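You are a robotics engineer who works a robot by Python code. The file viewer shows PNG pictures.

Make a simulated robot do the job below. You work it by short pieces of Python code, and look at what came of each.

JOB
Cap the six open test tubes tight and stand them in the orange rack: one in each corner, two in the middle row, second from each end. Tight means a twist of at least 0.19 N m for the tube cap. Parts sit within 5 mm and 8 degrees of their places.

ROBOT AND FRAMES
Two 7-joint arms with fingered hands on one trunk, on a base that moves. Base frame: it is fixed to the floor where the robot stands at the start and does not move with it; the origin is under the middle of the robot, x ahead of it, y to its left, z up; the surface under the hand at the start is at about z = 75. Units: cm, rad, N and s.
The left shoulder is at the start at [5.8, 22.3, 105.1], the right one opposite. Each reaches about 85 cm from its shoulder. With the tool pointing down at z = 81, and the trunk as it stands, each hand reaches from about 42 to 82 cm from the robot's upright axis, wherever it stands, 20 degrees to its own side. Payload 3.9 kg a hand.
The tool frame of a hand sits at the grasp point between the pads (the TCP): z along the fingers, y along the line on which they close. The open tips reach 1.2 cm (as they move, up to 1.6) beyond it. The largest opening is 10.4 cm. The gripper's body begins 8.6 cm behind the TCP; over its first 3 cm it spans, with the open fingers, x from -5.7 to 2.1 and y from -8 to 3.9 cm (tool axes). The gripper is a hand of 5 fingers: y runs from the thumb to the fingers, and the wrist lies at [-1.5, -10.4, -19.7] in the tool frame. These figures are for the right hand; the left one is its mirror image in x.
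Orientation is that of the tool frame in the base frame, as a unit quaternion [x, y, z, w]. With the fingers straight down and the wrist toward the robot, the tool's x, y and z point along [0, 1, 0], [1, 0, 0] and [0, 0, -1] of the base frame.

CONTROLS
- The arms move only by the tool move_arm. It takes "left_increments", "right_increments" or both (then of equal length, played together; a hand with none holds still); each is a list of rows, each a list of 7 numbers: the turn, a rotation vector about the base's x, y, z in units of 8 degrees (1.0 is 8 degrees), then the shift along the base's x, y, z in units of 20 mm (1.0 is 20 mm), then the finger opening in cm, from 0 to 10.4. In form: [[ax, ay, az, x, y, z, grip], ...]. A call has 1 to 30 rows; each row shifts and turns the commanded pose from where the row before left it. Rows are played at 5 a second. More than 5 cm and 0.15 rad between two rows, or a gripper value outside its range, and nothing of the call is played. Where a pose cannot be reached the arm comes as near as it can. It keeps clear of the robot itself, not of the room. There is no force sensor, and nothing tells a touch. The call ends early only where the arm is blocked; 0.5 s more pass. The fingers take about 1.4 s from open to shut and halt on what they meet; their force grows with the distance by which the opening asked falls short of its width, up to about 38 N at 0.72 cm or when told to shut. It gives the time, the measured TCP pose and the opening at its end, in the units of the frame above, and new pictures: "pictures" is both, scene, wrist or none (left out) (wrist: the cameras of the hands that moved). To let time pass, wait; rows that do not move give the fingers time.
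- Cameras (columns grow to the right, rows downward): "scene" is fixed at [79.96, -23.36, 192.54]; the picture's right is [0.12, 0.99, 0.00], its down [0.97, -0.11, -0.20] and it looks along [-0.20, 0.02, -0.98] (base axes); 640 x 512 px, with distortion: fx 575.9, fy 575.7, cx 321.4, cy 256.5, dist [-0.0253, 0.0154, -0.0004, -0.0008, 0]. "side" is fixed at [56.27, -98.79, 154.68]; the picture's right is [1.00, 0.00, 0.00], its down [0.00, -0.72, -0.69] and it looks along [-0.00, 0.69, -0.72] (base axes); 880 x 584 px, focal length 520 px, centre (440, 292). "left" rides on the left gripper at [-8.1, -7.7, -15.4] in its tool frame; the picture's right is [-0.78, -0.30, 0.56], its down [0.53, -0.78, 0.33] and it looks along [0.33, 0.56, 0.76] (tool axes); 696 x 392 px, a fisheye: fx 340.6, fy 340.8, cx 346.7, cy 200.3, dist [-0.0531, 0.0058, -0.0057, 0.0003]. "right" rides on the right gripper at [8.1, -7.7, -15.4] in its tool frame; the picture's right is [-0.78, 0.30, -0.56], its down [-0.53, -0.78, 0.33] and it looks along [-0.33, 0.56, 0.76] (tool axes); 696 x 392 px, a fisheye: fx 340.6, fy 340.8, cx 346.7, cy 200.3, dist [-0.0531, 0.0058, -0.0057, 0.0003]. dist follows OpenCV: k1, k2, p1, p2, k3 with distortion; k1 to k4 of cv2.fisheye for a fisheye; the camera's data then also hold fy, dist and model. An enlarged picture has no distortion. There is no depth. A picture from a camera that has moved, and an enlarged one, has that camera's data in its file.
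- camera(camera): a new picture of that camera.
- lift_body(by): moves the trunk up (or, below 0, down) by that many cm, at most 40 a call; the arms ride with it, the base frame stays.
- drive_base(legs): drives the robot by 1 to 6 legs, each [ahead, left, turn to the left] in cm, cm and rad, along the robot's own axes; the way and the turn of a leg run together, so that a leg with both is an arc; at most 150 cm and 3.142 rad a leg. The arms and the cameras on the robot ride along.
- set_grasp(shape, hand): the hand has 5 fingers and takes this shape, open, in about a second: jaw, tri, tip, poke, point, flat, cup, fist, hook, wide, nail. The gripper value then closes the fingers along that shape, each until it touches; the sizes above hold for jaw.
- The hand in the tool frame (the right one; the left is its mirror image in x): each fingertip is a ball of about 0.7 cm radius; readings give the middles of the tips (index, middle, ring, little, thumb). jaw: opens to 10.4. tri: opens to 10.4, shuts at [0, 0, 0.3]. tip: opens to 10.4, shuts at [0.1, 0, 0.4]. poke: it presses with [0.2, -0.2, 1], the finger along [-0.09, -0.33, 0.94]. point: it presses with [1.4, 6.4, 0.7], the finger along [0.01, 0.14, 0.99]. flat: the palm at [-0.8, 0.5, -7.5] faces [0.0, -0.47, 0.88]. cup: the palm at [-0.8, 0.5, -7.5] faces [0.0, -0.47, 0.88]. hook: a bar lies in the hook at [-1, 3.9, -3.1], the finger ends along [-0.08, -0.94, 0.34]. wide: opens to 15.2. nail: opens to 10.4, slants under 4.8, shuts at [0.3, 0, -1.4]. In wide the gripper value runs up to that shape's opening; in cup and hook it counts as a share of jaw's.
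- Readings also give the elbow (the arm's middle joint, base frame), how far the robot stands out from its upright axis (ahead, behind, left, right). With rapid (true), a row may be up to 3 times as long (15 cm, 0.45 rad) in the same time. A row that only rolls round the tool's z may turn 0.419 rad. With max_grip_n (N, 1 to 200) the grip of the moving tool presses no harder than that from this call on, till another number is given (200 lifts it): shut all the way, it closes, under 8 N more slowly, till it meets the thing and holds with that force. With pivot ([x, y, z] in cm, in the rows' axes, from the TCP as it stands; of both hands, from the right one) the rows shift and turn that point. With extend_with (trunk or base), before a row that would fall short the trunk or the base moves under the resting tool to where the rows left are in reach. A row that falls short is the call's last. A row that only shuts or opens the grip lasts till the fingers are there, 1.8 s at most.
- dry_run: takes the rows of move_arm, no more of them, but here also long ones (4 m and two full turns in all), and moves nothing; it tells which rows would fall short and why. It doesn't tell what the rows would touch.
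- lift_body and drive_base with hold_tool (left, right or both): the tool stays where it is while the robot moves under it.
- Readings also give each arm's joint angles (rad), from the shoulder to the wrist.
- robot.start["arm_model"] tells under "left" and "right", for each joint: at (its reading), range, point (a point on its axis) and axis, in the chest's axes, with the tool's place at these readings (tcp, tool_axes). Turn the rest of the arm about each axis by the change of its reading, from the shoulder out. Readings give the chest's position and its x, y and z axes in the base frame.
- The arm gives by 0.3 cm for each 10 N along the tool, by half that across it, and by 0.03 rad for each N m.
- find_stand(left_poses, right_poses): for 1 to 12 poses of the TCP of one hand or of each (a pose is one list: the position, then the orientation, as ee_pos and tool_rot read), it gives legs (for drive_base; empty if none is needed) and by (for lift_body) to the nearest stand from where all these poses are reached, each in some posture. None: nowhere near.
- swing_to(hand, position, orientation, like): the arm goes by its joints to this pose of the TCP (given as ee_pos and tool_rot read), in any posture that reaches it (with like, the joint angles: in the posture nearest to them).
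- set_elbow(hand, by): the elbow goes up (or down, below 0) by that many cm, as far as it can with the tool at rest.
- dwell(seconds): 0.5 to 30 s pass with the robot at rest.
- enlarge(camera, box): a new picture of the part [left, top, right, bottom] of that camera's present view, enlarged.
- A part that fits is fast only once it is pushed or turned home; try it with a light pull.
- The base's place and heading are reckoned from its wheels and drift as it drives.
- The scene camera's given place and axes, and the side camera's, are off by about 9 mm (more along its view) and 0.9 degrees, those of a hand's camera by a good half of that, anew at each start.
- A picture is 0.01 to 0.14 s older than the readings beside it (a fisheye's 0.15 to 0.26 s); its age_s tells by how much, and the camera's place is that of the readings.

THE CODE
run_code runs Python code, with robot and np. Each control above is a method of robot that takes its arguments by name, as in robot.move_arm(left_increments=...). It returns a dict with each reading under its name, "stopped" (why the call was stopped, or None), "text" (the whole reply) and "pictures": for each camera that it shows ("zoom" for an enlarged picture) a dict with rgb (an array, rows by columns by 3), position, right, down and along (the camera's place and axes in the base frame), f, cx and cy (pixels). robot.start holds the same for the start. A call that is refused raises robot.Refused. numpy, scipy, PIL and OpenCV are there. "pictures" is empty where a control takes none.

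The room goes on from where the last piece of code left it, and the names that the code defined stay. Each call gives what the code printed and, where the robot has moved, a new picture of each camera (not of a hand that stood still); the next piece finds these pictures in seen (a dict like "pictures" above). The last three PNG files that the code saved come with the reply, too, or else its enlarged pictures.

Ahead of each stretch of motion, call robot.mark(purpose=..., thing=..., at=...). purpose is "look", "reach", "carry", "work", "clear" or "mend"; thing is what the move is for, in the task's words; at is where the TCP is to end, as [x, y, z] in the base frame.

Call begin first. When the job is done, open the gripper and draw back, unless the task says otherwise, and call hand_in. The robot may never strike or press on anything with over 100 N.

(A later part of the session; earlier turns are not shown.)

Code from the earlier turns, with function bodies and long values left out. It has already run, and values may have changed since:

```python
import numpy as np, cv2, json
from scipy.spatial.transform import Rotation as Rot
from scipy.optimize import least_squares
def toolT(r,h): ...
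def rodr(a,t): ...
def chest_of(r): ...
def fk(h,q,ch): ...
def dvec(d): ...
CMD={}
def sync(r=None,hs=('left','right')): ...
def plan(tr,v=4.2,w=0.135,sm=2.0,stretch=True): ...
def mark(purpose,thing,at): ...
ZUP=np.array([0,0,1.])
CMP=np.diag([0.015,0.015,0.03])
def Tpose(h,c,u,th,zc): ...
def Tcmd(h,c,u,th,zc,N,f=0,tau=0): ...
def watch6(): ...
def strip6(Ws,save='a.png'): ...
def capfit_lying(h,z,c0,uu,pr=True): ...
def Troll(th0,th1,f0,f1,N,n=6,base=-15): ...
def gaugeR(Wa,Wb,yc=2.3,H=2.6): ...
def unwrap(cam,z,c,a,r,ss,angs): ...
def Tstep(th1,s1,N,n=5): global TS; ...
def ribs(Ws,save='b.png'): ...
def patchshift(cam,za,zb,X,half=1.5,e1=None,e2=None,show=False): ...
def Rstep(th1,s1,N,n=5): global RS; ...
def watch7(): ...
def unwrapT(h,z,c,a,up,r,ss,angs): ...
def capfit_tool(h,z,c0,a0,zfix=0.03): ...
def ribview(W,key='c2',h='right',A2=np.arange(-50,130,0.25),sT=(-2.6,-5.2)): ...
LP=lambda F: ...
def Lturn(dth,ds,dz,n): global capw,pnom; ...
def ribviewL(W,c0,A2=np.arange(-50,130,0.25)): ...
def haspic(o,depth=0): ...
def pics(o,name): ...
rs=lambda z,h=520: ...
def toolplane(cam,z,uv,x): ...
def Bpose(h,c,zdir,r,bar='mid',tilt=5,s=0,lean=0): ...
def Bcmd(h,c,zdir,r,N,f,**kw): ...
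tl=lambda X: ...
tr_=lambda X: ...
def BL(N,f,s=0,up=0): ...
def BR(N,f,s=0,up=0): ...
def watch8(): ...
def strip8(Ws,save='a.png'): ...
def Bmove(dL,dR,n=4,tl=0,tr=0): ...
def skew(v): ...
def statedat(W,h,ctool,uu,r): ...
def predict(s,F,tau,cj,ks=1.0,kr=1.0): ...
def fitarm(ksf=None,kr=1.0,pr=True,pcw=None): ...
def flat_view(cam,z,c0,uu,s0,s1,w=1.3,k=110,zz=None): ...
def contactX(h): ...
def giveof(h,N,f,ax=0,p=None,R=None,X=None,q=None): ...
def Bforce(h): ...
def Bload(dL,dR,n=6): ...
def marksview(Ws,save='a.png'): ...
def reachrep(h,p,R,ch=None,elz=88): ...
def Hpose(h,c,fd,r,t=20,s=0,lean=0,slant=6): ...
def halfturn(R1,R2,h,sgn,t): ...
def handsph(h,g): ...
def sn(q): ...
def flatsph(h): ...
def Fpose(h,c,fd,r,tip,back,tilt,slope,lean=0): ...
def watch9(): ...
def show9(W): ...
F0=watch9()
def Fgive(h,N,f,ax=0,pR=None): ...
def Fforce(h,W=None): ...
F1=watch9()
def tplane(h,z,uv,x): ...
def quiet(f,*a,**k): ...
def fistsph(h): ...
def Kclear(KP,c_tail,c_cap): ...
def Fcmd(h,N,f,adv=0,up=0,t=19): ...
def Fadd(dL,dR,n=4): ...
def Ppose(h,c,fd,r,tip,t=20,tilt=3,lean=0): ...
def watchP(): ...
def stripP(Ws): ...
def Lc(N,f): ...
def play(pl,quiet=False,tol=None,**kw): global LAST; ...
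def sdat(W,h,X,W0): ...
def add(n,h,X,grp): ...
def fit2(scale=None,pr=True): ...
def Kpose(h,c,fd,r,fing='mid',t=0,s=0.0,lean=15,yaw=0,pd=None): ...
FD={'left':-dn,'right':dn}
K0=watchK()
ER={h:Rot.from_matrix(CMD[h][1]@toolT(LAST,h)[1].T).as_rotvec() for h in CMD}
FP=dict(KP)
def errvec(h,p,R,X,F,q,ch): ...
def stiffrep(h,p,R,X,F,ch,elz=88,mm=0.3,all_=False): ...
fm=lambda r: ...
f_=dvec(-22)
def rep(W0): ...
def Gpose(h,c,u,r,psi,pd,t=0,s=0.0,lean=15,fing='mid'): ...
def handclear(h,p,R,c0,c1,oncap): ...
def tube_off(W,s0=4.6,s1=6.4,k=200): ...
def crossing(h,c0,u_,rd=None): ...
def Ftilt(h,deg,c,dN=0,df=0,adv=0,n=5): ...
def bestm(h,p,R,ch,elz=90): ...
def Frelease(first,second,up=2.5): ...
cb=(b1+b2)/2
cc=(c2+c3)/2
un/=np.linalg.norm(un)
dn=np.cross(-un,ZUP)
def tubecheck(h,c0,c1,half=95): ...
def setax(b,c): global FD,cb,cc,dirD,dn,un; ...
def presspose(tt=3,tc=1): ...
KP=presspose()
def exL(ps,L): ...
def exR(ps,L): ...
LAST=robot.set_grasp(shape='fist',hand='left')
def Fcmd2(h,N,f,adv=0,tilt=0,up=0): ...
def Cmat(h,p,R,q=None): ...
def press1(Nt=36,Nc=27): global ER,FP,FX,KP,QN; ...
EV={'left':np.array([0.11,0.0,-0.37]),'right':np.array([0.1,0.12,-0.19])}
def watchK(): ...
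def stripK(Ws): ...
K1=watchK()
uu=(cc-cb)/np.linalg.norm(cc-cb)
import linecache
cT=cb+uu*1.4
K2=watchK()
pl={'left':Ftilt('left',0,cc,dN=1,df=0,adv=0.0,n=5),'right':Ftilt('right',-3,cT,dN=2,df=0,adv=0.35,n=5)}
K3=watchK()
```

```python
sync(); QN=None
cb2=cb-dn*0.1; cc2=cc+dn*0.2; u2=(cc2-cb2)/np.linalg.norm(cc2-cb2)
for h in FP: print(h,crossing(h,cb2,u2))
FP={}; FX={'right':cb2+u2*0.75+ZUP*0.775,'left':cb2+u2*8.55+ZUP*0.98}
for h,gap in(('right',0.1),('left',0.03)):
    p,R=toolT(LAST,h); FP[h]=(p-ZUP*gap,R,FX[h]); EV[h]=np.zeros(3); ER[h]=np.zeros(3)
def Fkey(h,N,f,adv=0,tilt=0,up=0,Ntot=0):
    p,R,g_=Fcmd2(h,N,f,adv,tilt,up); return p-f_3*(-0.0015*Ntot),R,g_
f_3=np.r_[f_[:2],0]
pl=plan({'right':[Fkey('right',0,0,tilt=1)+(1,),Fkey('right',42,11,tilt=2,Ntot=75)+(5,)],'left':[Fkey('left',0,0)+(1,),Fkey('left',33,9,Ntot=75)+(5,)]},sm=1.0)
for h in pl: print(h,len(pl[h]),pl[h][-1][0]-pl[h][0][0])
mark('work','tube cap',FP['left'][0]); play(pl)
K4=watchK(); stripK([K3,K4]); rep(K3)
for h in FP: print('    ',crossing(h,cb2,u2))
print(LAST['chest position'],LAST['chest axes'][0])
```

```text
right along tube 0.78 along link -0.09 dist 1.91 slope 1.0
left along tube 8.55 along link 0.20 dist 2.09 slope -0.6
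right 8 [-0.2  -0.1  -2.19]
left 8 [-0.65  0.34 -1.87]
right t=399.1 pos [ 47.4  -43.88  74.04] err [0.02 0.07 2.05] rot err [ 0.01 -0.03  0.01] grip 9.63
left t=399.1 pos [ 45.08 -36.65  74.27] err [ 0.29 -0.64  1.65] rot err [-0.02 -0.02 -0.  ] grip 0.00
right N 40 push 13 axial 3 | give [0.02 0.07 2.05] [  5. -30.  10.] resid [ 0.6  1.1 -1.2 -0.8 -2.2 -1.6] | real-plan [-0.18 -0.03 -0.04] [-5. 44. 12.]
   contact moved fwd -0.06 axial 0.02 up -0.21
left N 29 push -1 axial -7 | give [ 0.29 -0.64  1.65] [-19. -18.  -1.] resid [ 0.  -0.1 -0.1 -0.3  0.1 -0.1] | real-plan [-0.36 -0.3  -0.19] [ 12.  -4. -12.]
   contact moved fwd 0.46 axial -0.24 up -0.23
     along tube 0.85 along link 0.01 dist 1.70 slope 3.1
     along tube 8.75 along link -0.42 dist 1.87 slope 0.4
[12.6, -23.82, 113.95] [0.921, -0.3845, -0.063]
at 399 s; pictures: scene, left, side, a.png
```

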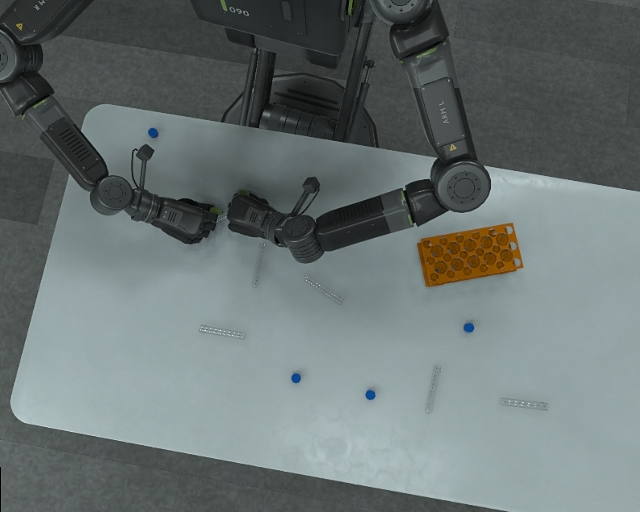

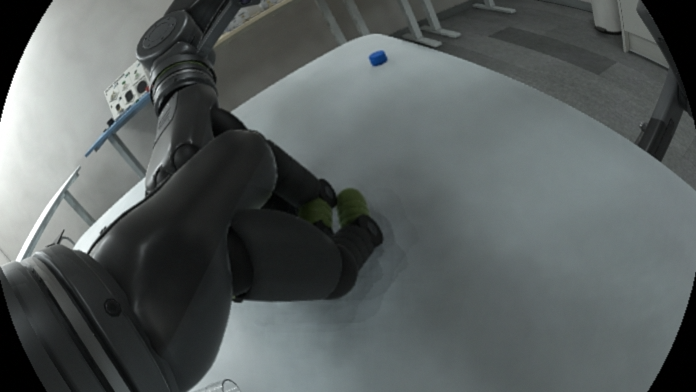

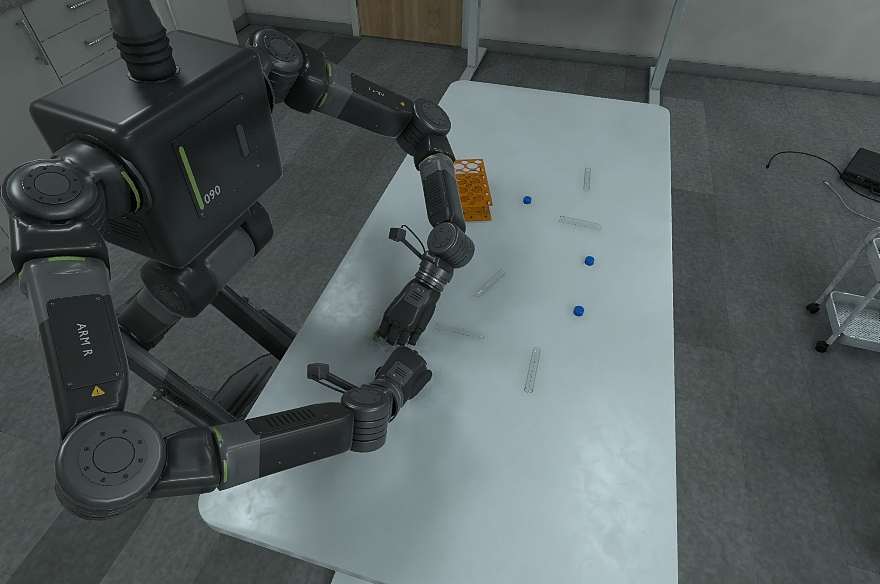

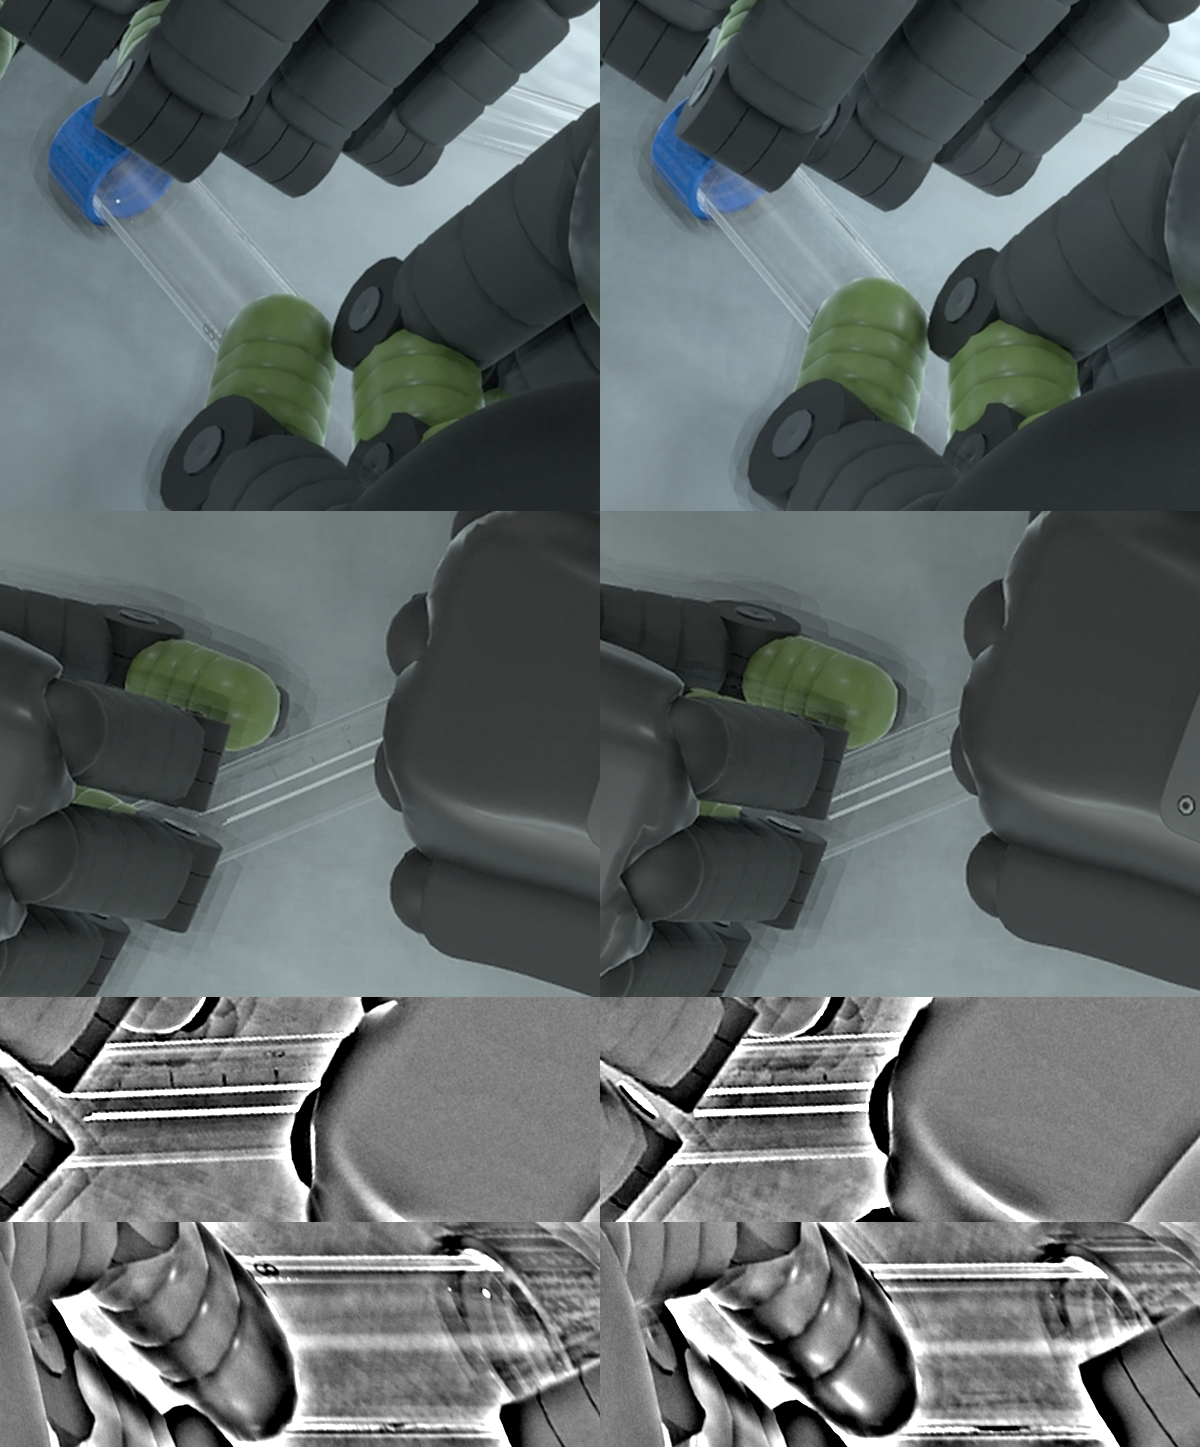

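```python
print(CMP)
Wall=[(n,v) for n,v in list(globals().items()) if isinstance(v,dict) and 'rd' in v and 'cmd' in v]
Wall.sort(key=lambda a:a[1]['rd']['time'])
np.set_printoptions(linewidth=220,precision=2,suppress=True)
for n,W in Wall:
    rd=W['rd']; s='%-4s t%.0f ch %s pitch %.4f'%(n,rd['time'],np.array(rd['chest position']),np.array(rd['chest axes'])[0][2])
    for h in('left','right'):
        p,R=toolT(rd,h); pf,Rf=fk(h,np.array(rd[h+'_joint angles']),chest_of(rd))[:2]
        s+=' | %s err %s rd-fk %s %s'%(h[0],p-W['cmd'][h][0],p-pf,(Rot.from_matrix(R@Rf.T).as_rotvec()*1000).round(0))
    print(s)
```

```text
[[0.01 0.   0.  ]
 [0.   0.01 0.  ]
 [0.   0.   0.03]]
V10  t270 ch [ 15.65 -25.15 105.87] pitch -0.1638 | l err [0.23 0.06 0.7 ] rd-fk [-0.07 -0.15 -0.2 ] [ 1. -1.  1.] | r err [-0.05  0.26  1.08] rd-fk [ 0.1  -0.15 -0.08] [ 2. -2. -0.]
V11  t274 ch [ 15.76 -25.34 105.68] pitch -0.1666 | l err [-0.07  0.2  -0.32] rd-fk [ 0.1   0.04 -0.29] [1. 0. 1.] | r err [0.2  0.12 1.11] rd-fk [ 0.   -0.18 -0.13] [ 0.  0. -0.]
V12  t276 ch [ 15.76 -25.14 105.67] pitch -0.1647 | l err [0.67 0.07 0.88] rd-fk [-0.03 -0.14 -0.03] [1. 4. 1.] | r err [-0.15  0.28  1.33] rd-fk [-0.19 -0.11 -0.05] [ 1. -1. -2.]
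V13  t277 ch [ 15.76 -25.13 105.66] pitch -0.1649 | l err [0.45 0.05 0.81] rd-fk [-0.15 -0.16 -0.08] [ 3. -1.  1.] | r err [-0.01  0.15  1.12] rd-fk [ 0.02 -0.13 -0.11] [ 1. -1. -0.]
V14  t279 ch [ 15.74 -25.12 105.66] pitch -0.1646 | l err [0.21 0.19 0.42] rd-fk [-0.12 -0.2  -0.03] [ 2. -1. -3.] | r err [-0.3   0.15  1.27] rd-fk [-0.18 -0.16 -0.13] [1. 0. 1.]
B0   t297 ch [ 15.58 -25.07 105.61] pitch -0.1639 | l err [-0.14  0.31  0.39] rd-fk [-0.02 -0.19 -0.05] [ 3.  1. -1.] | r err [ 0.04 -0.17  0.87] rd-fk [-0.01 -0.15 -0.  ] [4. 2. 2.]
B1   t299 ch [ 15.59 -25.17 105.78] pitch -0.1648 | l err [-0.49 -0.03  0.62] rd-fk [-0.01 -0.01 -0.31] [4. 1. 2.] | r err [0.18 0.28 0.81] rd-fk [ 0.09 -0.08 -0.12] [ 2. -1. -2.]
B2   t300 ch [ 15.63 -25.11 105.85] pitch -0.1627 | l err [-0.51 -0.08  1.04] rd-fk [-0.17 -0.08 -0.16] [ 1.  3. -1.] | r err [0.28 0.41 1.09] rd-fk [-0.04 -0.09 -0.16] [3. 1. 3.]
B3   t302 ch [ 15.26 -24.72 105.82] pitch -0.1600 | l err [-0.42 -0.34  1.62] rd-fk [ 0.29 -0.33 -0.1 ] [-2.  1.  2.] | r err [0.65 0.65 1.86] rd-fk [ 0.12 -0.3  -0.14] [2. 2. 1.]
B4   t302 ch [ 15.26 -24.72 105.82] pitch -0.1600 | l err [-0.42 -0.34  1.62] rd-fk [ 0.29 -0.33 -0.1 ] [-2.  1.  2.] | r err [0.65 0.65 1.86] rd-fk [ 0.12 -0.3  -0.14] [2. 2. 1.]
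F0   t320 ch [ 15.94 -25.36 105.7 ] pitch -0.1685 | l err [-0.2   0.2  -0.19] rd-fk [ 0.08 -0.11 -0.16] [2. 1. 1.] | r err [ 0.22 -0.19 -0.16] rd-fk [ 0.16 -0.17 -0.09] [ 1.  0. -3.]
F1   t323 ch [ 15.73 -25.14 105.92] pitch -0.1651 | l err [ 0.1  -0.11  0.79] rd-fk [ 0.16 -0.08 -0.38] [ 3.  2. -1.] | r err [ 0.2  -0.09  0.52] rd-fk [-0.02 -0.31 -0.28] [ 1. -1.  1.]
Q0   t344 ch [ 15.88 -25.2  105.74] pitch -0.1660 | l err [-0.13  0.18 -0.4 ] rd-fk [ 0.07 -0.02 -0.15] [ 3. -0. -0.] | r err [ 0.79 -0.08  1.34] rd-fk [-0.12 -0.13 -0.15] [ 0.  1. -1.]
Q1   t346 ch [ 15.92 -25.33 105.8 ] pitch -0.1673 | l err [-0.16  0.06 -0.33] rd-fk [-0.01 -0.1  -0.31] [1. 0. 3.] | r err [ 1.11 -0.2   1.33] rd-fk [ 0.14 -0.04 -0.29] [-2.  0.  2.]
K0   t353 ch [ 16.12 -25.45 105.66] pitch -0.1692 | l err [-0.06  0.16 -0.39] rd-fk [-0.1   0.02 -0.24] [ 4.  1. -1.] | r err [ 0.   -0.08 -0.2 ] rd-fk [-0.14 -0.08 -0.16] [2. 2. 3.]
K1   t394 ch [ 12.83 -24.15 113.99] pitch -0.0648 | l err [-0.01 -0.35  1.8 ] rd-fk [ 0.09  0.08 -0.12] [ 2. -2. -0.] | r err [0.19 0.17 2.03] rd-fk [-0.05  0.09 -0.08] [ 1. -2. -1.]
K2   t396 ch [ 12.66 -24.02 114.07] pitch -0.0633 | l err [ 0.45 -0.56  2.26] rd-fk [-0.   -0.05 -0.15] [ 1. -1. -0.] | r err [0.07 0.1  2.5 ] rd-fk [ 0.02 -0.01 -0.22] [ 3.  3. -0.]
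W    t397 ch [ 13.27 -24.16 113.98] pitch -0.0710 | l err [ 0.93 -0.65  2.51] rd-fk [ 0.05 -0.1  -0.19] [1. 0. 3.] | r err [0.21 0.01 2.92] rd-fk [ 0.12 -0.02 -0.22] [2. 3. 2.]
K3   t397 ch [ 13.27 -24.16 113.98] pitch -0.0710 | l err [ 0.93 -0.65  2.51] rd-fk [ 0.05 -0.1  -0.19] [1. 0. 3.] | r err [0.21 0.01 2.92] rd-fk [ 0.12 -0.02 -0.22] [2. 3. 2.]
K4   t399 ch [ 12.6  -23.82 113.95] pitch -0.0630 | l err [ 0.29 -0.64  1.65] rd-fk [ 0.2  -0.27 -0.06] [ 2. -3.  1.] | r err [0.02 0.07 2.05] rd-fk [ 0.03 -0.39 -0.03] [2. 2. 1.]
at 399 s; pictures: none, as the robot has not moved
```

```python
cur={h:toolT(LAST,h)+(FX[h],) for h in FP}; print(Kclear(cur,cb2,cc2))
pl={'left':Ftilt('left',0,cc2,dN=8,df=6,adv=0.1,n=6),'right':Ftilt('right',-4,cb2+u2*0.75,dN=5,df=5,adv=0.28,n=6)}
for h in pl: print(h,pl[h][-1][0]-pl[h][0][0])
p,R=toolT(LAST,'right'); Q=rodr(np.cross(ZUP,FD['right']),np.radians(-4)); c_=cb2+u2*0.75
cur['right']=(c_+Q@(p-c_)+FD['right']*0.3,Q@R,FX['right']); print(Kclear(cur,cb2,cc2))
```

```text
right table 0.80(43) i 0.83/4.81 m 0.18/5.62 r 0.51/7.38 l 1.70/9.00 th 0.29/3.62
  left table 0.95(43) i 1.38/1.03 m 0.34/0.13 r 0.36/0.71 l 1.37/2.01 th 1.74/1.45
  gap 1.71 (23,40)
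left [-0.48  0.04 -0.45]
right [ 0.51  0.11 -0.29]

  right table 0.59(43) i 0.79/4.80 m 0.16/5.65 r 0.62/7.43 l 1.87/9.00 th 0.04/3.59
  left table 0.95(43) i 1.38/1.03 m 0.34/0.13 r 0.36/0.71 l 1.37/2.01 th 1.74/1.45
  gap 1.64 (23,40)
at 399 s; pictures: none, as the robot has not moved
```

```python
def Qs(h,tilt,lift): return rodr(np.cross(ZUP,FD[h]),np.radians(tilt))@rodr(np.cross(un,ZUP),np.radians(lift))
def Ftilt(h,deg,c,dN=0,df=0,adv=0,n=5,lift=0):
    p,R=CMD[h]; pa,_=toolT(LAST,h); gv=Fgive(h,dN,df,pR=toolT(LAST,h)); o=[]
    for t in np.linspace(0,1,n+1):
        t1=min(1,1.3*t); Q=Qs(h,deg*t1,lift*t1); o.append((p+(Q-np.eye(3))@(pa-c)+(FD[h]*adv-gv[:3])*t,Rot.from_rotvec(-gv[3:]*t).as_matrix()@Q@R,0.0))
    return o
p,R=toolT(LAST,'right'); Q=Qs('right',-1,3); cur['right']=(c_+Q@(p-c_)+FD['right']*0.3,Q@R,FX['right']); print(Kclear(cur,cb2,cc2))
fake=dict(LAST); fake['right_ee_pos']=cur['right'][0]; fake['right_tool_rot']=Rot.from_matrix(cur['right'][1]).as_quat(); print(crossing('right',cb2,u2,rd=fake))
pl={'left':Ftilt('left',0,cc2,dN=8,df=6,adv=0.1,n=6),'right':Ftilt('right',-1,c_,dN=5,df=5,adv=0.28,n=6,lift=3)}
mark('work','tube cap',FP['left'][0]); play(pl)
K5=watchK(); stripK([K4,K5]); rep(K4)
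for h in FP: print('    ',crossing(h,cb2,u2))
```

```text
right table 0.83(43) i 0.92/4.96 m 0.17/5.75 r 0.60/7.51 l 1.86/9.00 th 0.17/3.67
  left table 0.95(43) i 1.38/1.03 m 0.34/0.13 r 0.36/0.71 l 1.37/2.01 th 1.74/1.45
  gap 1.60 (23,40)
along tube 0.38 along link -0.52 dist 1.70 slope -0.8
left t=399.9 pos [ 45.62 -36.7   74.4 ] err [ 1.31 -0.73  2.22] rot err [-0.03 -0.03  0.01] grip 0.00
right t=399.9 pos [ 47.9  -43.68  74.14] err [0.13 0.09 2.28] rot err [-0.05 -0.04  0.02] grip 9.63
time: 399.9
left_ee_pos: [45.62, -36.7, 74.4]
left_tool_rot: [0.955, -0.221, -0.151, 0.13]
left_grip_width: 0.0
left_shape: fist
left_fingertips: [[-0.65, -0.5, -5.84], [0.95, -0.98, -5.66], [2.52, -1.01, -6.39], [3.68, -0.97, -6.67], [-1.91, 1.79, -2.03]]
left_joint angles: [0.942, 0.661, -1.412, 1.681, 1.962, -0.805, -1.011]
left_elbow: [51.75, 3.95, 96.49]
right_ee_pos: [47.9, -43.68, 74.14]
right_tool_rot: [0.268, 0.938, 0.194, -0.098]
right_grip_width: 9.63
right_shape: fist
right_fingertips: [[0.62, -0.46, -5.71], [-0.86, -0.97, -5.46], [-2.54, -0.9, -6.35], [-3.66, -0.96, -6.59], [1.9, 1.95, -2.05]]
right_joint angles: [1.14, 0.747, -1.669, 1.602, 2.327, -0.623, -1.15]
right_elbow: [20.57, -74.08, 101.6]
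left joints allow a turn about the tool's z of: [2.443, -0.349]
right joints allow a turn about the tool's z of: [0.698, -2.443]
trunk travel left (down, up): [-25.5, 13.6]
robot x, y, heading: [14.03, -24.13, -0.389]
stands out: [47.3, 39.1, 47.9, 50.1]
chest position: [13.26, -24.13, 113.81]
chest axes: [[0.9208, -0.3836, -0.071], [0.3846, 0.9231, 0.0], [0.0655, -0.0273, 0.9975]]
stopped in row 2 (right hand): the arm was blocked; the commanded pose is now the measured one
Traceback (most recent call last):
  File "code275", line 10, in <module>
    mark('work','tube cap',FP['left'][0]); play(pl)
                                           ~~~~^^^^
  File "code244", line 17, in play
    if bad: print(r['text']); raise RuntimeError('move fell short or stopped')
                              ^^^^^^^^^^^^^^^^^^^^^^^^^^^^^^^^^^^^^^^^^^^^^^^^
RuntimeError: move fell short or stopped
at 400 s; pictures: scene, right, left, side
```

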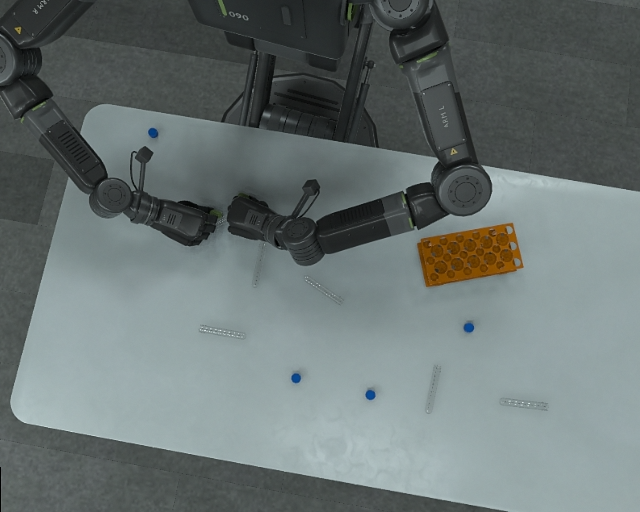

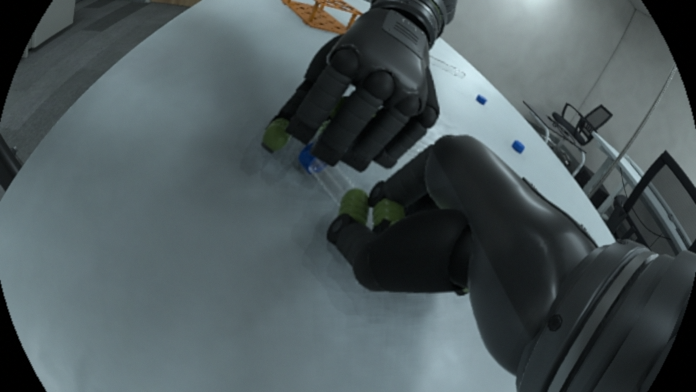

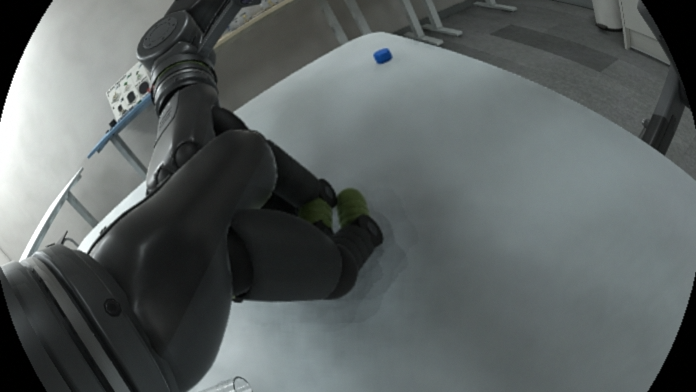

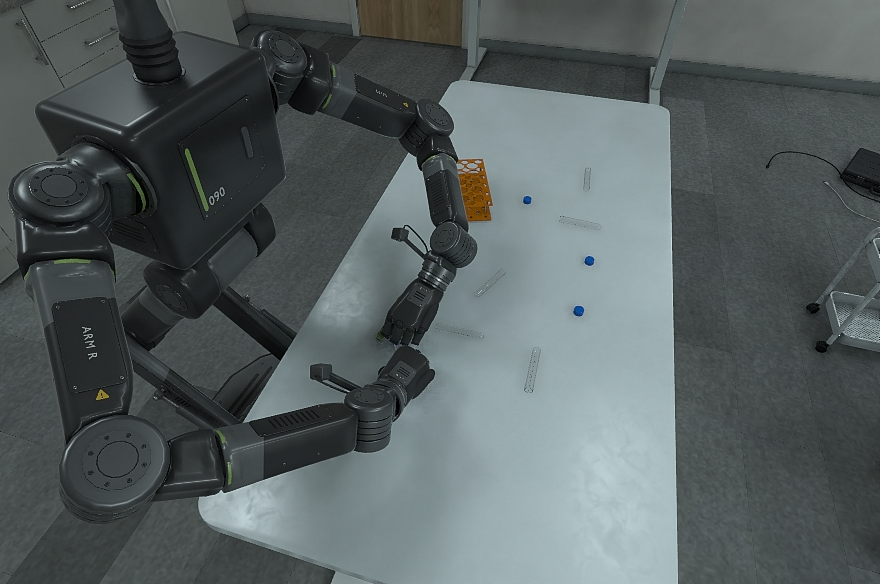

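```python
sync(); K5=watchK(); stripK([K3,K4,K5])
for h in FP: print(h,crossing(h,cb2,u2))
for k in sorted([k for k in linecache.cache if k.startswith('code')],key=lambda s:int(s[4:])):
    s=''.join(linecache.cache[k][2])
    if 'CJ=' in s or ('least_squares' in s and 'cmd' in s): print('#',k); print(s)
```

```text
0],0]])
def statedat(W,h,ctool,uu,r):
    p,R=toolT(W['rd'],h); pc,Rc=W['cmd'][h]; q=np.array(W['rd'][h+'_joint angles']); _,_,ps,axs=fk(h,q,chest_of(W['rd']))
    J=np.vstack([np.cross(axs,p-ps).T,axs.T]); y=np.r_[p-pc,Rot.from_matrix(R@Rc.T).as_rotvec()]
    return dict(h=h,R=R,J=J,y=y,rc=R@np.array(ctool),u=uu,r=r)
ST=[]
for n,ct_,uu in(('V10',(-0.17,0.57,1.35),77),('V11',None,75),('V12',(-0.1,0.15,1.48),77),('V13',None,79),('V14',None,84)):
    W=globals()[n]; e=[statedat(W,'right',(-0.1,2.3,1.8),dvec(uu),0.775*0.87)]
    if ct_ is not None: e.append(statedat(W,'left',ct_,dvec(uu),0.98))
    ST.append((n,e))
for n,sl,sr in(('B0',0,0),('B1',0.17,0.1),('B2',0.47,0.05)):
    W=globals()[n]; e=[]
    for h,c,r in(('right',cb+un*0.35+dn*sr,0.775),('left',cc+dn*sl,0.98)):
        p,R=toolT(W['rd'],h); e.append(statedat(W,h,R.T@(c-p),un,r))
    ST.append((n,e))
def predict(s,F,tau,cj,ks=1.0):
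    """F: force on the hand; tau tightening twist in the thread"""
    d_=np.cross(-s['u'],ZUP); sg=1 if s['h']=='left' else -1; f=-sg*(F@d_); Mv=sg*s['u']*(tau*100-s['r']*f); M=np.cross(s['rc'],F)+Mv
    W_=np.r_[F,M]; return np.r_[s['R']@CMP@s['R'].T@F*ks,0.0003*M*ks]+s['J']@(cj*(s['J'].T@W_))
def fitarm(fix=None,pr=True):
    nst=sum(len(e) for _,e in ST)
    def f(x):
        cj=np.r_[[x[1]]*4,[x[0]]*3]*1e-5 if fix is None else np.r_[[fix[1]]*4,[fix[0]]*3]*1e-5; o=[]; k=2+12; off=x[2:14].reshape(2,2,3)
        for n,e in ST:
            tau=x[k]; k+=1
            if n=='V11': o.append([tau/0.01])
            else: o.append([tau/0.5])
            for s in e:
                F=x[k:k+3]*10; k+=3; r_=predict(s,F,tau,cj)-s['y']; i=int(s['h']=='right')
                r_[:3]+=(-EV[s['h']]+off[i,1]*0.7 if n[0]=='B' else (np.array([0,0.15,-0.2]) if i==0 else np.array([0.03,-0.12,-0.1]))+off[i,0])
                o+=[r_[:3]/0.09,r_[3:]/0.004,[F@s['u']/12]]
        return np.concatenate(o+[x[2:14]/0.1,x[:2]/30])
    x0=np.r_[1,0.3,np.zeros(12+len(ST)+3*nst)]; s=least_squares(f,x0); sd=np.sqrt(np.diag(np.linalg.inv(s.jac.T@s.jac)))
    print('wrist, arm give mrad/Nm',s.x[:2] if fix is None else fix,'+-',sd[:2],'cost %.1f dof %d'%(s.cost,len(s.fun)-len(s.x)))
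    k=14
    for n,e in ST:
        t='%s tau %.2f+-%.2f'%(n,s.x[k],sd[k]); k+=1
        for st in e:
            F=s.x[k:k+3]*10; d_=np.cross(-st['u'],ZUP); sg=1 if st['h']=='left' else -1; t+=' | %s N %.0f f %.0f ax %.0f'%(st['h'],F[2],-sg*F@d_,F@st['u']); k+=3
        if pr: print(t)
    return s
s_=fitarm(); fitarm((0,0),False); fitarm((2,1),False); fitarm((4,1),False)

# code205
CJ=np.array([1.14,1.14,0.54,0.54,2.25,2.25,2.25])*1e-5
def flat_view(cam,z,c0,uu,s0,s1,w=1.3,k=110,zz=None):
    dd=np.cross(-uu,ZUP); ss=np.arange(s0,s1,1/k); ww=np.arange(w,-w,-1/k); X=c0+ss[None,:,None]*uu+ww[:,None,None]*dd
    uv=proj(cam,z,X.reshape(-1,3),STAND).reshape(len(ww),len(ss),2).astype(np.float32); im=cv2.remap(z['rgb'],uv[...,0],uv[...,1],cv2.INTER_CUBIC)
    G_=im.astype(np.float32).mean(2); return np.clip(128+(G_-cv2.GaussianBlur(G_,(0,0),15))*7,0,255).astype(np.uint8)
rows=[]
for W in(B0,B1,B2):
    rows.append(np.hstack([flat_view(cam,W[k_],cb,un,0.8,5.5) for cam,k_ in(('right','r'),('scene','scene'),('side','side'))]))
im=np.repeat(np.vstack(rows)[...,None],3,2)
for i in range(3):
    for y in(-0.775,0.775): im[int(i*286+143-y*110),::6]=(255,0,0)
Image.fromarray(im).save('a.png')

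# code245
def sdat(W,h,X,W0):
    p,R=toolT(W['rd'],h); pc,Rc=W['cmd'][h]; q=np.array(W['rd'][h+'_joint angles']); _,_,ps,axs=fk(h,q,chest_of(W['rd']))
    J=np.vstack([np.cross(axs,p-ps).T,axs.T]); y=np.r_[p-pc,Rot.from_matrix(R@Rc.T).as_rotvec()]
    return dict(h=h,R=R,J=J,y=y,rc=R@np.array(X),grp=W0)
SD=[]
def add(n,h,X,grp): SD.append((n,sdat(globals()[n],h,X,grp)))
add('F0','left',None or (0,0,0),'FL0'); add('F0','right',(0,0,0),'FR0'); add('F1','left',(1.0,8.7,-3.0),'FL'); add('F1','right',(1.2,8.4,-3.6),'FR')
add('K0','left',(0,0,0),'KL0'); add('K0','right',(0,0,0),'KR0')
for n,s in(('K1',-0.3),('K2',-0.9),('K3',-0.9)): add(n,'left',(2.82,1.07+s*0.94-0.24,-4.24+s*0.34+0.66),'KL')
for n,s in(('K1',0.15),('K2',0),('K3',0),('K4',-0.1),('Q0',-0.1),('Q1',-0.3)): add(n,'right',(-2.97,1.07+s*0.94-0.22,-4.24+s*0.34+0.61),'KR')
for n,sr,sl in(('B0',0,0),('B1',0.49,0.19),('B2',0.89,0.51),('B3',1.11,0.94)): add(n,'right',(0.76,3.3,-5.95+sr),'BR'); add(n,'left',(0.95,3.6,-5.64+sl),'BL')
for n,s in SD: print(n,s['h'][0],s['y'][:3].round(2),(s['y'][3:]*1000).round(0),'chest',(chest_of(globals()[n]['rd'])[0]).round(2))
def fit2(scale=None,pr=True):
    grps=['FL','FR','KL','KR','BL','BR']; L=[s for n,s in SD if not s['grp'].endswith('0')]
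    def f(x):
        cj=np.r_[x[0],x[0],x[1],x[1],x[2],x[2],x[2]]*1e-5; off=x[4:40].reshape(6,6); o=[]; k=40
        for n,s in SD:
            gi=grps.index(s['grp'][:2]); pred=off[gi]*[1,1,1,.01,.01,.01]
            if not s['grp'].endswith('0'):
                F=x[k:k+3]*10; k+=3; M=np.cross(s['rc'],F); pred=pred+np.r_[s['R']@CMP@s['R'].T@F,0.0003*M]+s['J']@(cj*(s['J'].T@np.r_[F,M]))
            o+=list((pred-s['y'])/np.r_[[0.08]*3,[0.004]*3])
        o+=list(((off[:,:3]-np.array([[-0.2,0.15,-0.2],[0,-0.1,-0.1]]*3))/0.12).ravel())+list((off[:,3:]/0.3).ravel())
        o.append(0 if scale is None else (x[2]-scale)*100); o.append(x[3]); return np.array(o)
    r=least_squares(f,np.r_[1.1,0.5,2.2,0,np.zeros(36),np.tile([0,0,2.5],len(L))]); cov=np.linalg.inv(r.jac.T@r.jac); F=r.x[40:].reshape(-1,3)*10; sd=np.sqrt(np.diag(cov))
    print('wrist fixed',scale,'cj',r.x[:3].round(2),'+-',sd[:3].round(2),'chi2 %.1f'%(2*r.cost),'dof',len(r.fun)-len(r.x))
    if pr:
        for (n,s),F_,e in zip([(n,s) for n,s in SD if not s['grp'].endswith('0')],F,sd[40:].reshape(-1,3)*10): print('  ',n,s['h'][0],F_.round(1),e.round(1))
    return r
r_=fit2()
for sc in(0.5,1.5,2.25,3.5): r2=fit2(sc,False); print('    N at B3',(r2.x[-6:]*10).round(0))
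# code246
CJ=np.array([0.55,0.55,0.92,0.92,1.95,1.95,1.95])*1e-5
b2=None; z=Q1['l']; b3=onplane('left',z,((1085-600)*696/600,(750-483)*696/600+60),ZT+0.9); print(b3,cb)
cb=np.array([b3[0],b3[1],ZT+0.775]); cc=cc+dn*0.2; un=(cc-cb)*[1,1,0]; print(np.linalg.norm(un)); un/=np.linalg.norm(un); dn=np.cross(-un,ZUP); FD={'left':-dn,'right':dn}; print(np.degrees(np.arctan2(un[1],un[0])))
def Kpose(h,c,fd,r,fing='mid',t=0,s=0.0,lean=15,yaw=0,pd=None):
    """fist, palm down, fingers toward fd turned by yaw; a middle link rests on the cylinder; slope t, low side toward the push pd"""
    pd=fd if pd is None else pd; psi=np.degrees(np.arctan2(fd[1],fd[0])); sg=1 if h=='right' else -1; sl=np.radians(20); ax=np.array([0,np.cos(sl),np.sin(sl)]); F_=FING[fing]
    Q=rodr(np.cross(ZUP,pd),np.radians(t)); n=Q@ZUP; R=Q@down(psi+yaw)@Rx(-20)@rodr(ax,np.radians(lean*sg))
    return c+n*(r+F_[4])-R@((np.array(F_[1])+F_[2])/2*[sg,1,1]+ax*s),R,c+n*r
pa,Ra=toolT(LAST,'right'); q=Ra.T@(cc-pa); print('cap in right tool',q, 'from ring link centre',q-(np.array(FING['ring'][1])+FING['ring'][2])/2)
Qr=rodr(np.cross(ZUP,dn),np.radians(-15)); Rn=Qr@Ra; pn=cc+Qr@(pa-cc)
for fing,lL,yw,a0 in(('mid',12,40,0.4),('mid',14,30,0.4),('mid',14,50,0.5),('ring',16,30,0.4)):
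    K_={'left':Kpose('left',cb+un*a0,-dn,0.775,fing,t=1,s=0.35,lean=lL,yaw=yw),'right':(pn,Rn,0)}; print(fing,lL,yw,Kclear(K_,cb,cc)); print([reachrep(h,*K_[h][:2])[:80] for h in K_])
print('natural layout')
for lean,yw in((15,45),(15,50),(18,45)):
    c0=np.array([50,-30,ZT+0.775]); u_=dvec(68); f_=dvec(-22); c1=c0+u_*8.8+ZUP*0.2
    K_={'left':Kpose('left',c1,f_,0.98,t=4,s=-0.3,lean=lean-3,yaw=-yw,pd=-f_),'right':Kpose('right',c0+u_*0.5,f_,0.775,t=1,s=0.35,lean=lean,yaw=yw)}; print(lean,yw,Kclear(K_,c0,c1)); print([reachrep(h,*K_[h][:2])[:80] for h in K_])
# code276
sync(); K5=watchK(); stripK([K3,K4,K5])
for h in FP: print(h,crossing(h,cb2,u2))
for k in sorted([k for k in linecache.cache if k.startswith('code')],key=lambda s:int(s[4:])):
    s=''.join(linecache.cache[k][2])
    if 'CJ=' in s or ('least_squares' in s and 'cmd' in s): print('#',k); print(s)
at 400 s; pictures: a.png
```

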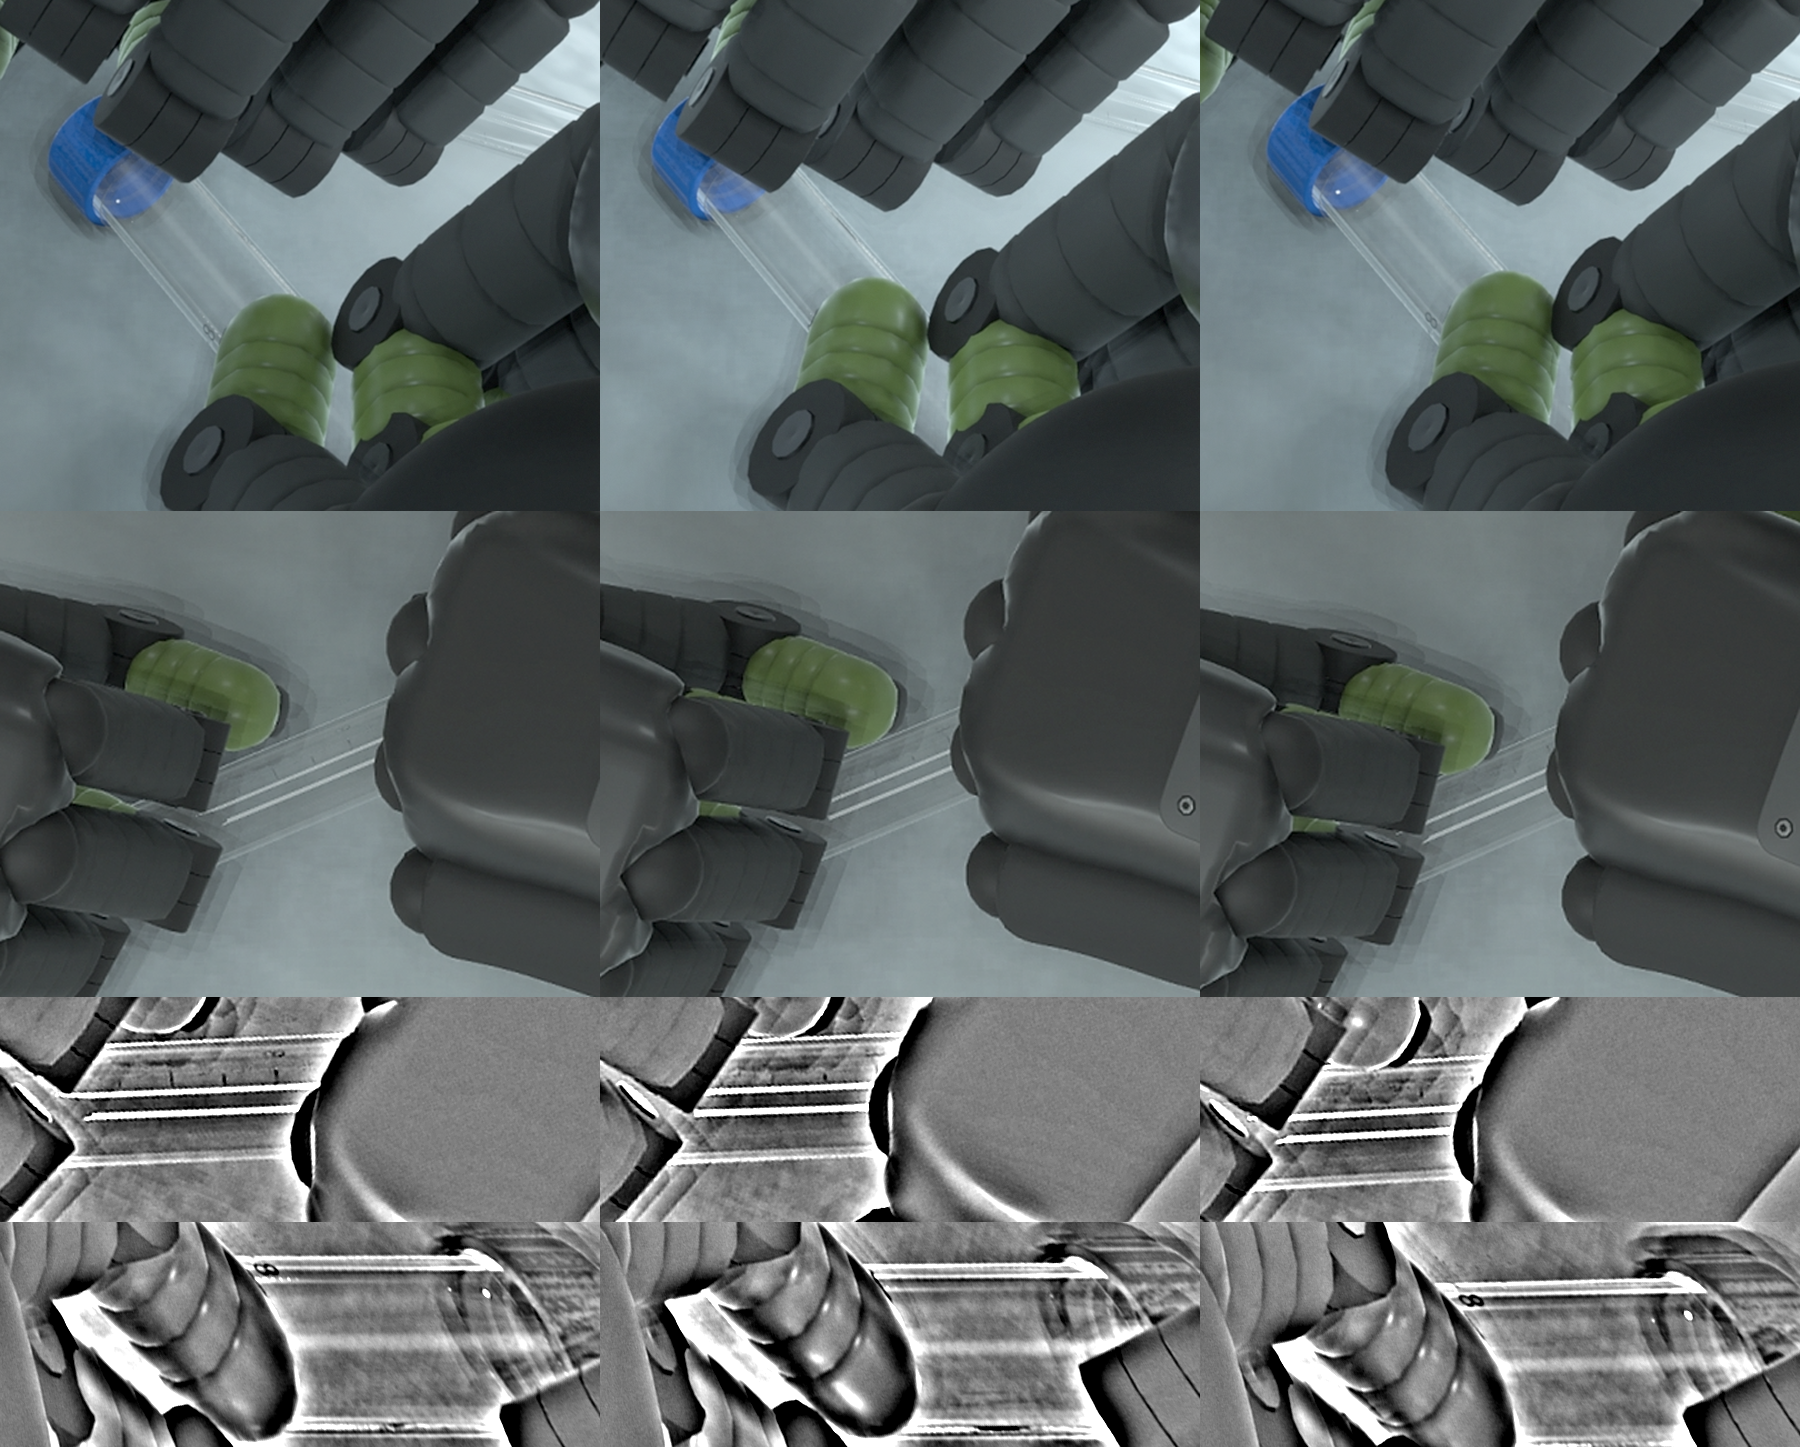

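```python
f3=dvec(-22); lat=np.cross(f3,ZUP); PIV=np.array([14.0,-24.1,15.0])
def chestgive(rd,p,p0):
    d_=np.array(rd['chest axes'])[0][2]-p0; w_=lat*d_; return np.r_[np.cross(w_,p-PIV),w_]
print(chestgive(K4['rd'],np.array([47,-40,76.]),-0.0712),chestgive(K4['rd'],np.array([13.3,-24.1,114.]),-0.0712))
S3=[]
def add3(W,n,h,X,grp,p0,world=False):
    p,R=toolT(W['rd'],h); s=sdat(W,h,R.T@(X-p) if world else X,grp); s['y']=s['y']-chestgive(W['rd'],p,p0); S3.append((n,s))
add3(F0,'F0','left',(0,0,0),'FL0',-0.1688); add3(F0,'F0','right',(0,0,0),'FR0',-0.1688); add3(F1,'F1','left',(1.0,8.7,-3.0),'FL',-0.1688); add3(F1,'F1','right',(1.2,8.4,-3.6),'FR',-0.1688)
add3(K0,'K0','right',(0,0,0),'KR0',-0.1692)
for n,s in(('Q0',-0.1),('Q1',-0.3)): add3(globals()[n],n,'right',(-2.97,1.07+s*0.94-0.22,-4.24+s*0.34+0.61),'KR',-0.1692)
for n,sr,sl in(('B0',0,0),('B1',0.49,0.19),('B2',0.89,0.51),('B3',1.11,0.94)):
    add3(globals()[n],n,'right',(0.76,3.3,-5.95+sr),'BR',-0.1688); add3(globals()[n],n,'left',(0.95,3.6,-5.64+sl),'BL',-0.1688)
for n,W,a,b,gp in(('K1',K1,1.38,8.9,'N'),('K2',K2,1.31,9.15,'N'),('K4',K4,0.85,8.75,'M')):
    add3(W,n,'right',cb2+u2*a+ZUP*0.775,gp+'R',-0.0712,True); add3(W,n,'left',cb2+u2*b+ZUP*0.98,gp+'L',-0.0712,True)
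for n,s in S3: print(n,s['h'][0],s['y'][:3].round(2),(s['y'][3:]*1000).round(0),s['rc'].round(1))
def fit3(fix=None,pr=True):
    grps=['FL','FR','KR','BL','BR','NL','NR','ML','MR']; o0=np.array([[-0.2,0.15,-0.2],[0,-0.1,-0.1],[0,-0.1,-0.1],[-0.2,0.15,-0.2],[0,-0.1,-0.1],[-0.11,0,0.37],[-0.1,-0.12,0.19],[0,0,0.1],[0,0,0.1]])
    L=[(n,s) for n,s in S3 if not s['grp'].endswith('0')]; ng=len(grps)
    def f(x):
        cj=np.r_[x[0],x[0],x[1],x[1],x[2],x[2],x[2]]*1e-5; off=x[3:3+6*ng].reshape(ng,6); o=[]; k=3+6*ng
        for n,s in S3:
            gi=grps.index(s['grp'][:2]); pred=off[gi]*[1,1,1,.01,.01,.01]
            if not s['grp'].endswith('0'):
                F=x[k:k+3]*10; k+=3; M=np.cross(s['rc'],F); pred=pred+np.r_[s['R']@CMP@s['R'].T@F,0.0003*M]+s['J']@(cj*(s['J'].T@np.r_[F,M]))
            o+=list((pred-s['y'])/np.r_[[0.08]*3,[0.004]*3])
        o+=list(((off[:,:3]-o0)/0.12).ravel())+list((off[:,3:]/0.4).ravel())
        o+=list(np.zeros(3) if fix is None else (x[:3]-fix)*100); return np.array(o)
    r=least_squares(f,np.r_[0.5,0.9,2.0,np.zeros(6*ng),np.tile([0,0,2.5],len(L))]); cov=np.linalg.inv(r.jac.T@r.jac); F=r.x[3+6*ng:].reshape(-1,3)*10; sd=np.sqrt(np.diag(cov))
    print('cj',r.x[:3].round(2),'+-',sd[:3].round(2),'chi2 %.1f'%(2*r.cost),'dof',len(r.fun)-len(r.x))
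    for (n,s),F_,e in zip(L,F,sd[3+6*ng:].reshape(-1,3)*10):
        if pr or n in('K2','K4'): print('  ',n,s['h'][0],F_.round(1),e.round(1),'push %.1f'%(-F_@FD[s['h']]))
    return r
r_=fit3(); fit3(np.array([0,0,0.]),False); fit3(np.array([0.3,0.4,1.]),False); fit3(np.array([0.55,0.92,1.95]),False);
```

```text
[-0.46  0.19  0.3  -0.   -0.01  0.  ] [-0.75  0.3  -0.01 -0.   -0.01  0.  ]
F0 l [-0.18  0.19 -0.2 ] [ 2. -1.  1.] [0. 0. 0.]
F0 r [ 0.23 -0.2  -0.18] [ 3.  1. -3.] [0. 0. 0.]
F1 l [ 0.29 -0.18  0.62] [-45.  11.   9.] [-1.7 -7.2  5.6]
F1 r [ 0.39 -0.17  0.33] [33. -6. -4.] [1.2 6.5 6.4]
K0 r [ 0.   -0.08 -0.2 ] [ 0.  2. -2.] [0. 0. 0.]
Q0 r [ 0.97 -0.15  1.18] [-17. -45.   4.] [ 3.7 -2.5  1.7]
Q1 r [ 1.22 -0.24  1.24] [-19. -43.  -0.] [ 3.7 -2.6  1.7]
B0 r [ 0.33 -0.29  0.66] [-41.   7.  -3.] [-2.8 -5.7 -2.5]
B0 l [0.15 0.19 0.14] [ 27. -14.   5.] [ 2.5  5.7 -2.6]
B1 r [0.41 0.19 0.64] [-27.  -5.   2.] [-2.4 -5.3 -2.7]
B1 l [-0.25 -0.13  0.41] [ 20. -12.   7.] [ 2.4  5.5 -2.7]
B2 r [0.64 0.27 0.82] [-28.  -8.  12.] [-2.3 -5.3 -1.9]
B2 l [-0.14 -0.22  0.73] [ 15. -13.  -0.] [ 2.3  5.3 -2.5]
B3 r [1.17 0.44 1.47] [-43. -12.  10.] [-2.2 -5.  -2.2]
B3 l [ 0.1  -0.55  1.17] [ 23. -11.   6.] [ 2.1  5.  -2.6]
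K1 r [0.54 0.03 1.78] [  0. -35.   3.] [ 2.2 -0.5  2.5]
K1 l [ 0.34 -0.49  1.59] [-24. -12.   3.] [ 1.6 -1.   2.7]
K2 r [ 0.5  -0.08  2.19] [ -1. -44.  -1.] [ 2.  -0.5  2.7]
K2 l [ 0.89 -0.73  2.  ] [-32.  -9.  16.] [ 1.8 -0.6  2.7]
K4 r [ 0.47 -0.11  1.73] [  8. -23.  10.] [ 1.8 -0.9  2.5]
K4 l [ 0.74 -0.83  1.37] [-16. -10.  -1.] [ 1.8 -0.6  2.7]
cj [0.74 0.4  3.07] +- [0.28 0.3  0.78] chi2 68.5 dof 72
   F1 l [ 2.8 -1.2 16.2] [1.4 2.5 1.6] push 2.4
   F1 r [ 0.4 -1.7  9.3] [1.4 1.9 1.4] push 0.1
   Q0 r [12.9 -0.9 24.4] [3.4 1.8 2.7] push -12.2
   Q1 r [18.7 -3.3 23.5] [3.5 1.8 2.8] push -17.2
   B0 r [-1.9 -4.7 22.1] [2.2 2.3 2.8] push 3.1
   B0 l [ 1.8  6.6 12.2] [2.1 2.4 2.6] push 3.5
   B1 r [ 2.6  3.  19.3] [2.4 2.3 2.9] push -3.3
   B1 l [-3.3  0.3 16.2] [1.9 2.4 2.7] push -3.1
   B2 r [ 7.4  4.9 22.3] [2.6 2.5 3.1] push -8.5
   B2 l [-1.3 -3.4 20. ] [2.  2.5 2.8] push -2.1
   B3 r [11.2  7.6 37.6] [3.2 2.6 3.5] push -12.8
   B3 l [-0.9 -5.1 29.9] [2.2 2.7 3.3] push -2.2
   K1 r [ 2.4  4.7 34.5] [4.  2.9 3.9] push -3.6
   K1 l [ 4.4 -3.1 25.6] [2.8 4.  3.4] push 3.5
   K2 r [-2.   1.6 44.1] [4.1 3.  4.2] push 1.5
   K2 l [14.8 -5.8 32.4] [3.2 4.1 3.7] push 12.8
   K4 r [-1.6  1.  33.5] [4.  2.9 3.8] push 1.3
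   K4 l [  9.8 -14.1  22.5] [2.9 4.3 3.6] push 5.8
cj [0.02 0.03 0.01] +- [0.01 0.01 0.01] chi2 417.2 dof 72
   K2 r [11.4  1.8 71.9] [5.9 4.5 4.7] push -11.5
   K2 l [32.   0.2 55.4] [5.2 5.  4.6] push 31.0
   K4 r [17.2 -6.4 52.8] [5.7 4.7 4.6] push -15.0
   K4 l [ 22.  -15.2  45.2] [5.2 5.  4.5] push 17.3
cj [0.3  0.41 1.  ] +- [0.01 0.01 0.01] chi2 114.0 dof 72
   K2 r [ 2.9  2.9 51.9] [4.5 3.4 3.2] push -3.5
   K2 l [22.1 -6.5 40.7] [3.6 4.6 3.3] push 19.7
   K4 r [ 5.6  0.8 38.2] [4.6 3.5 3.3] push -5.6
   K4 l [ 14.8 -18.3  30.6] [3.7 4.6 3.3] push 9.6
cj [0.55 0.92 1.95] +- [0.01 0.01 0.01] chi2 71.5 dof 72
   K2 r [-1.8 -0.5 39.2] [3.6 2.8 2.7] push 1.9
   K2 l [14.5 -5.  29.9] [2.5 4.1 2.8] push 12.7
   K4 r [-0.6 -0.3 29.7] [3.8 2.8 2.8] push 0.7
   K4 l [  9.5 -15.   20.5] [2.5 4.1 2.8] push 5.3
at 400 s; pictures: none, as the robot has not moved
```

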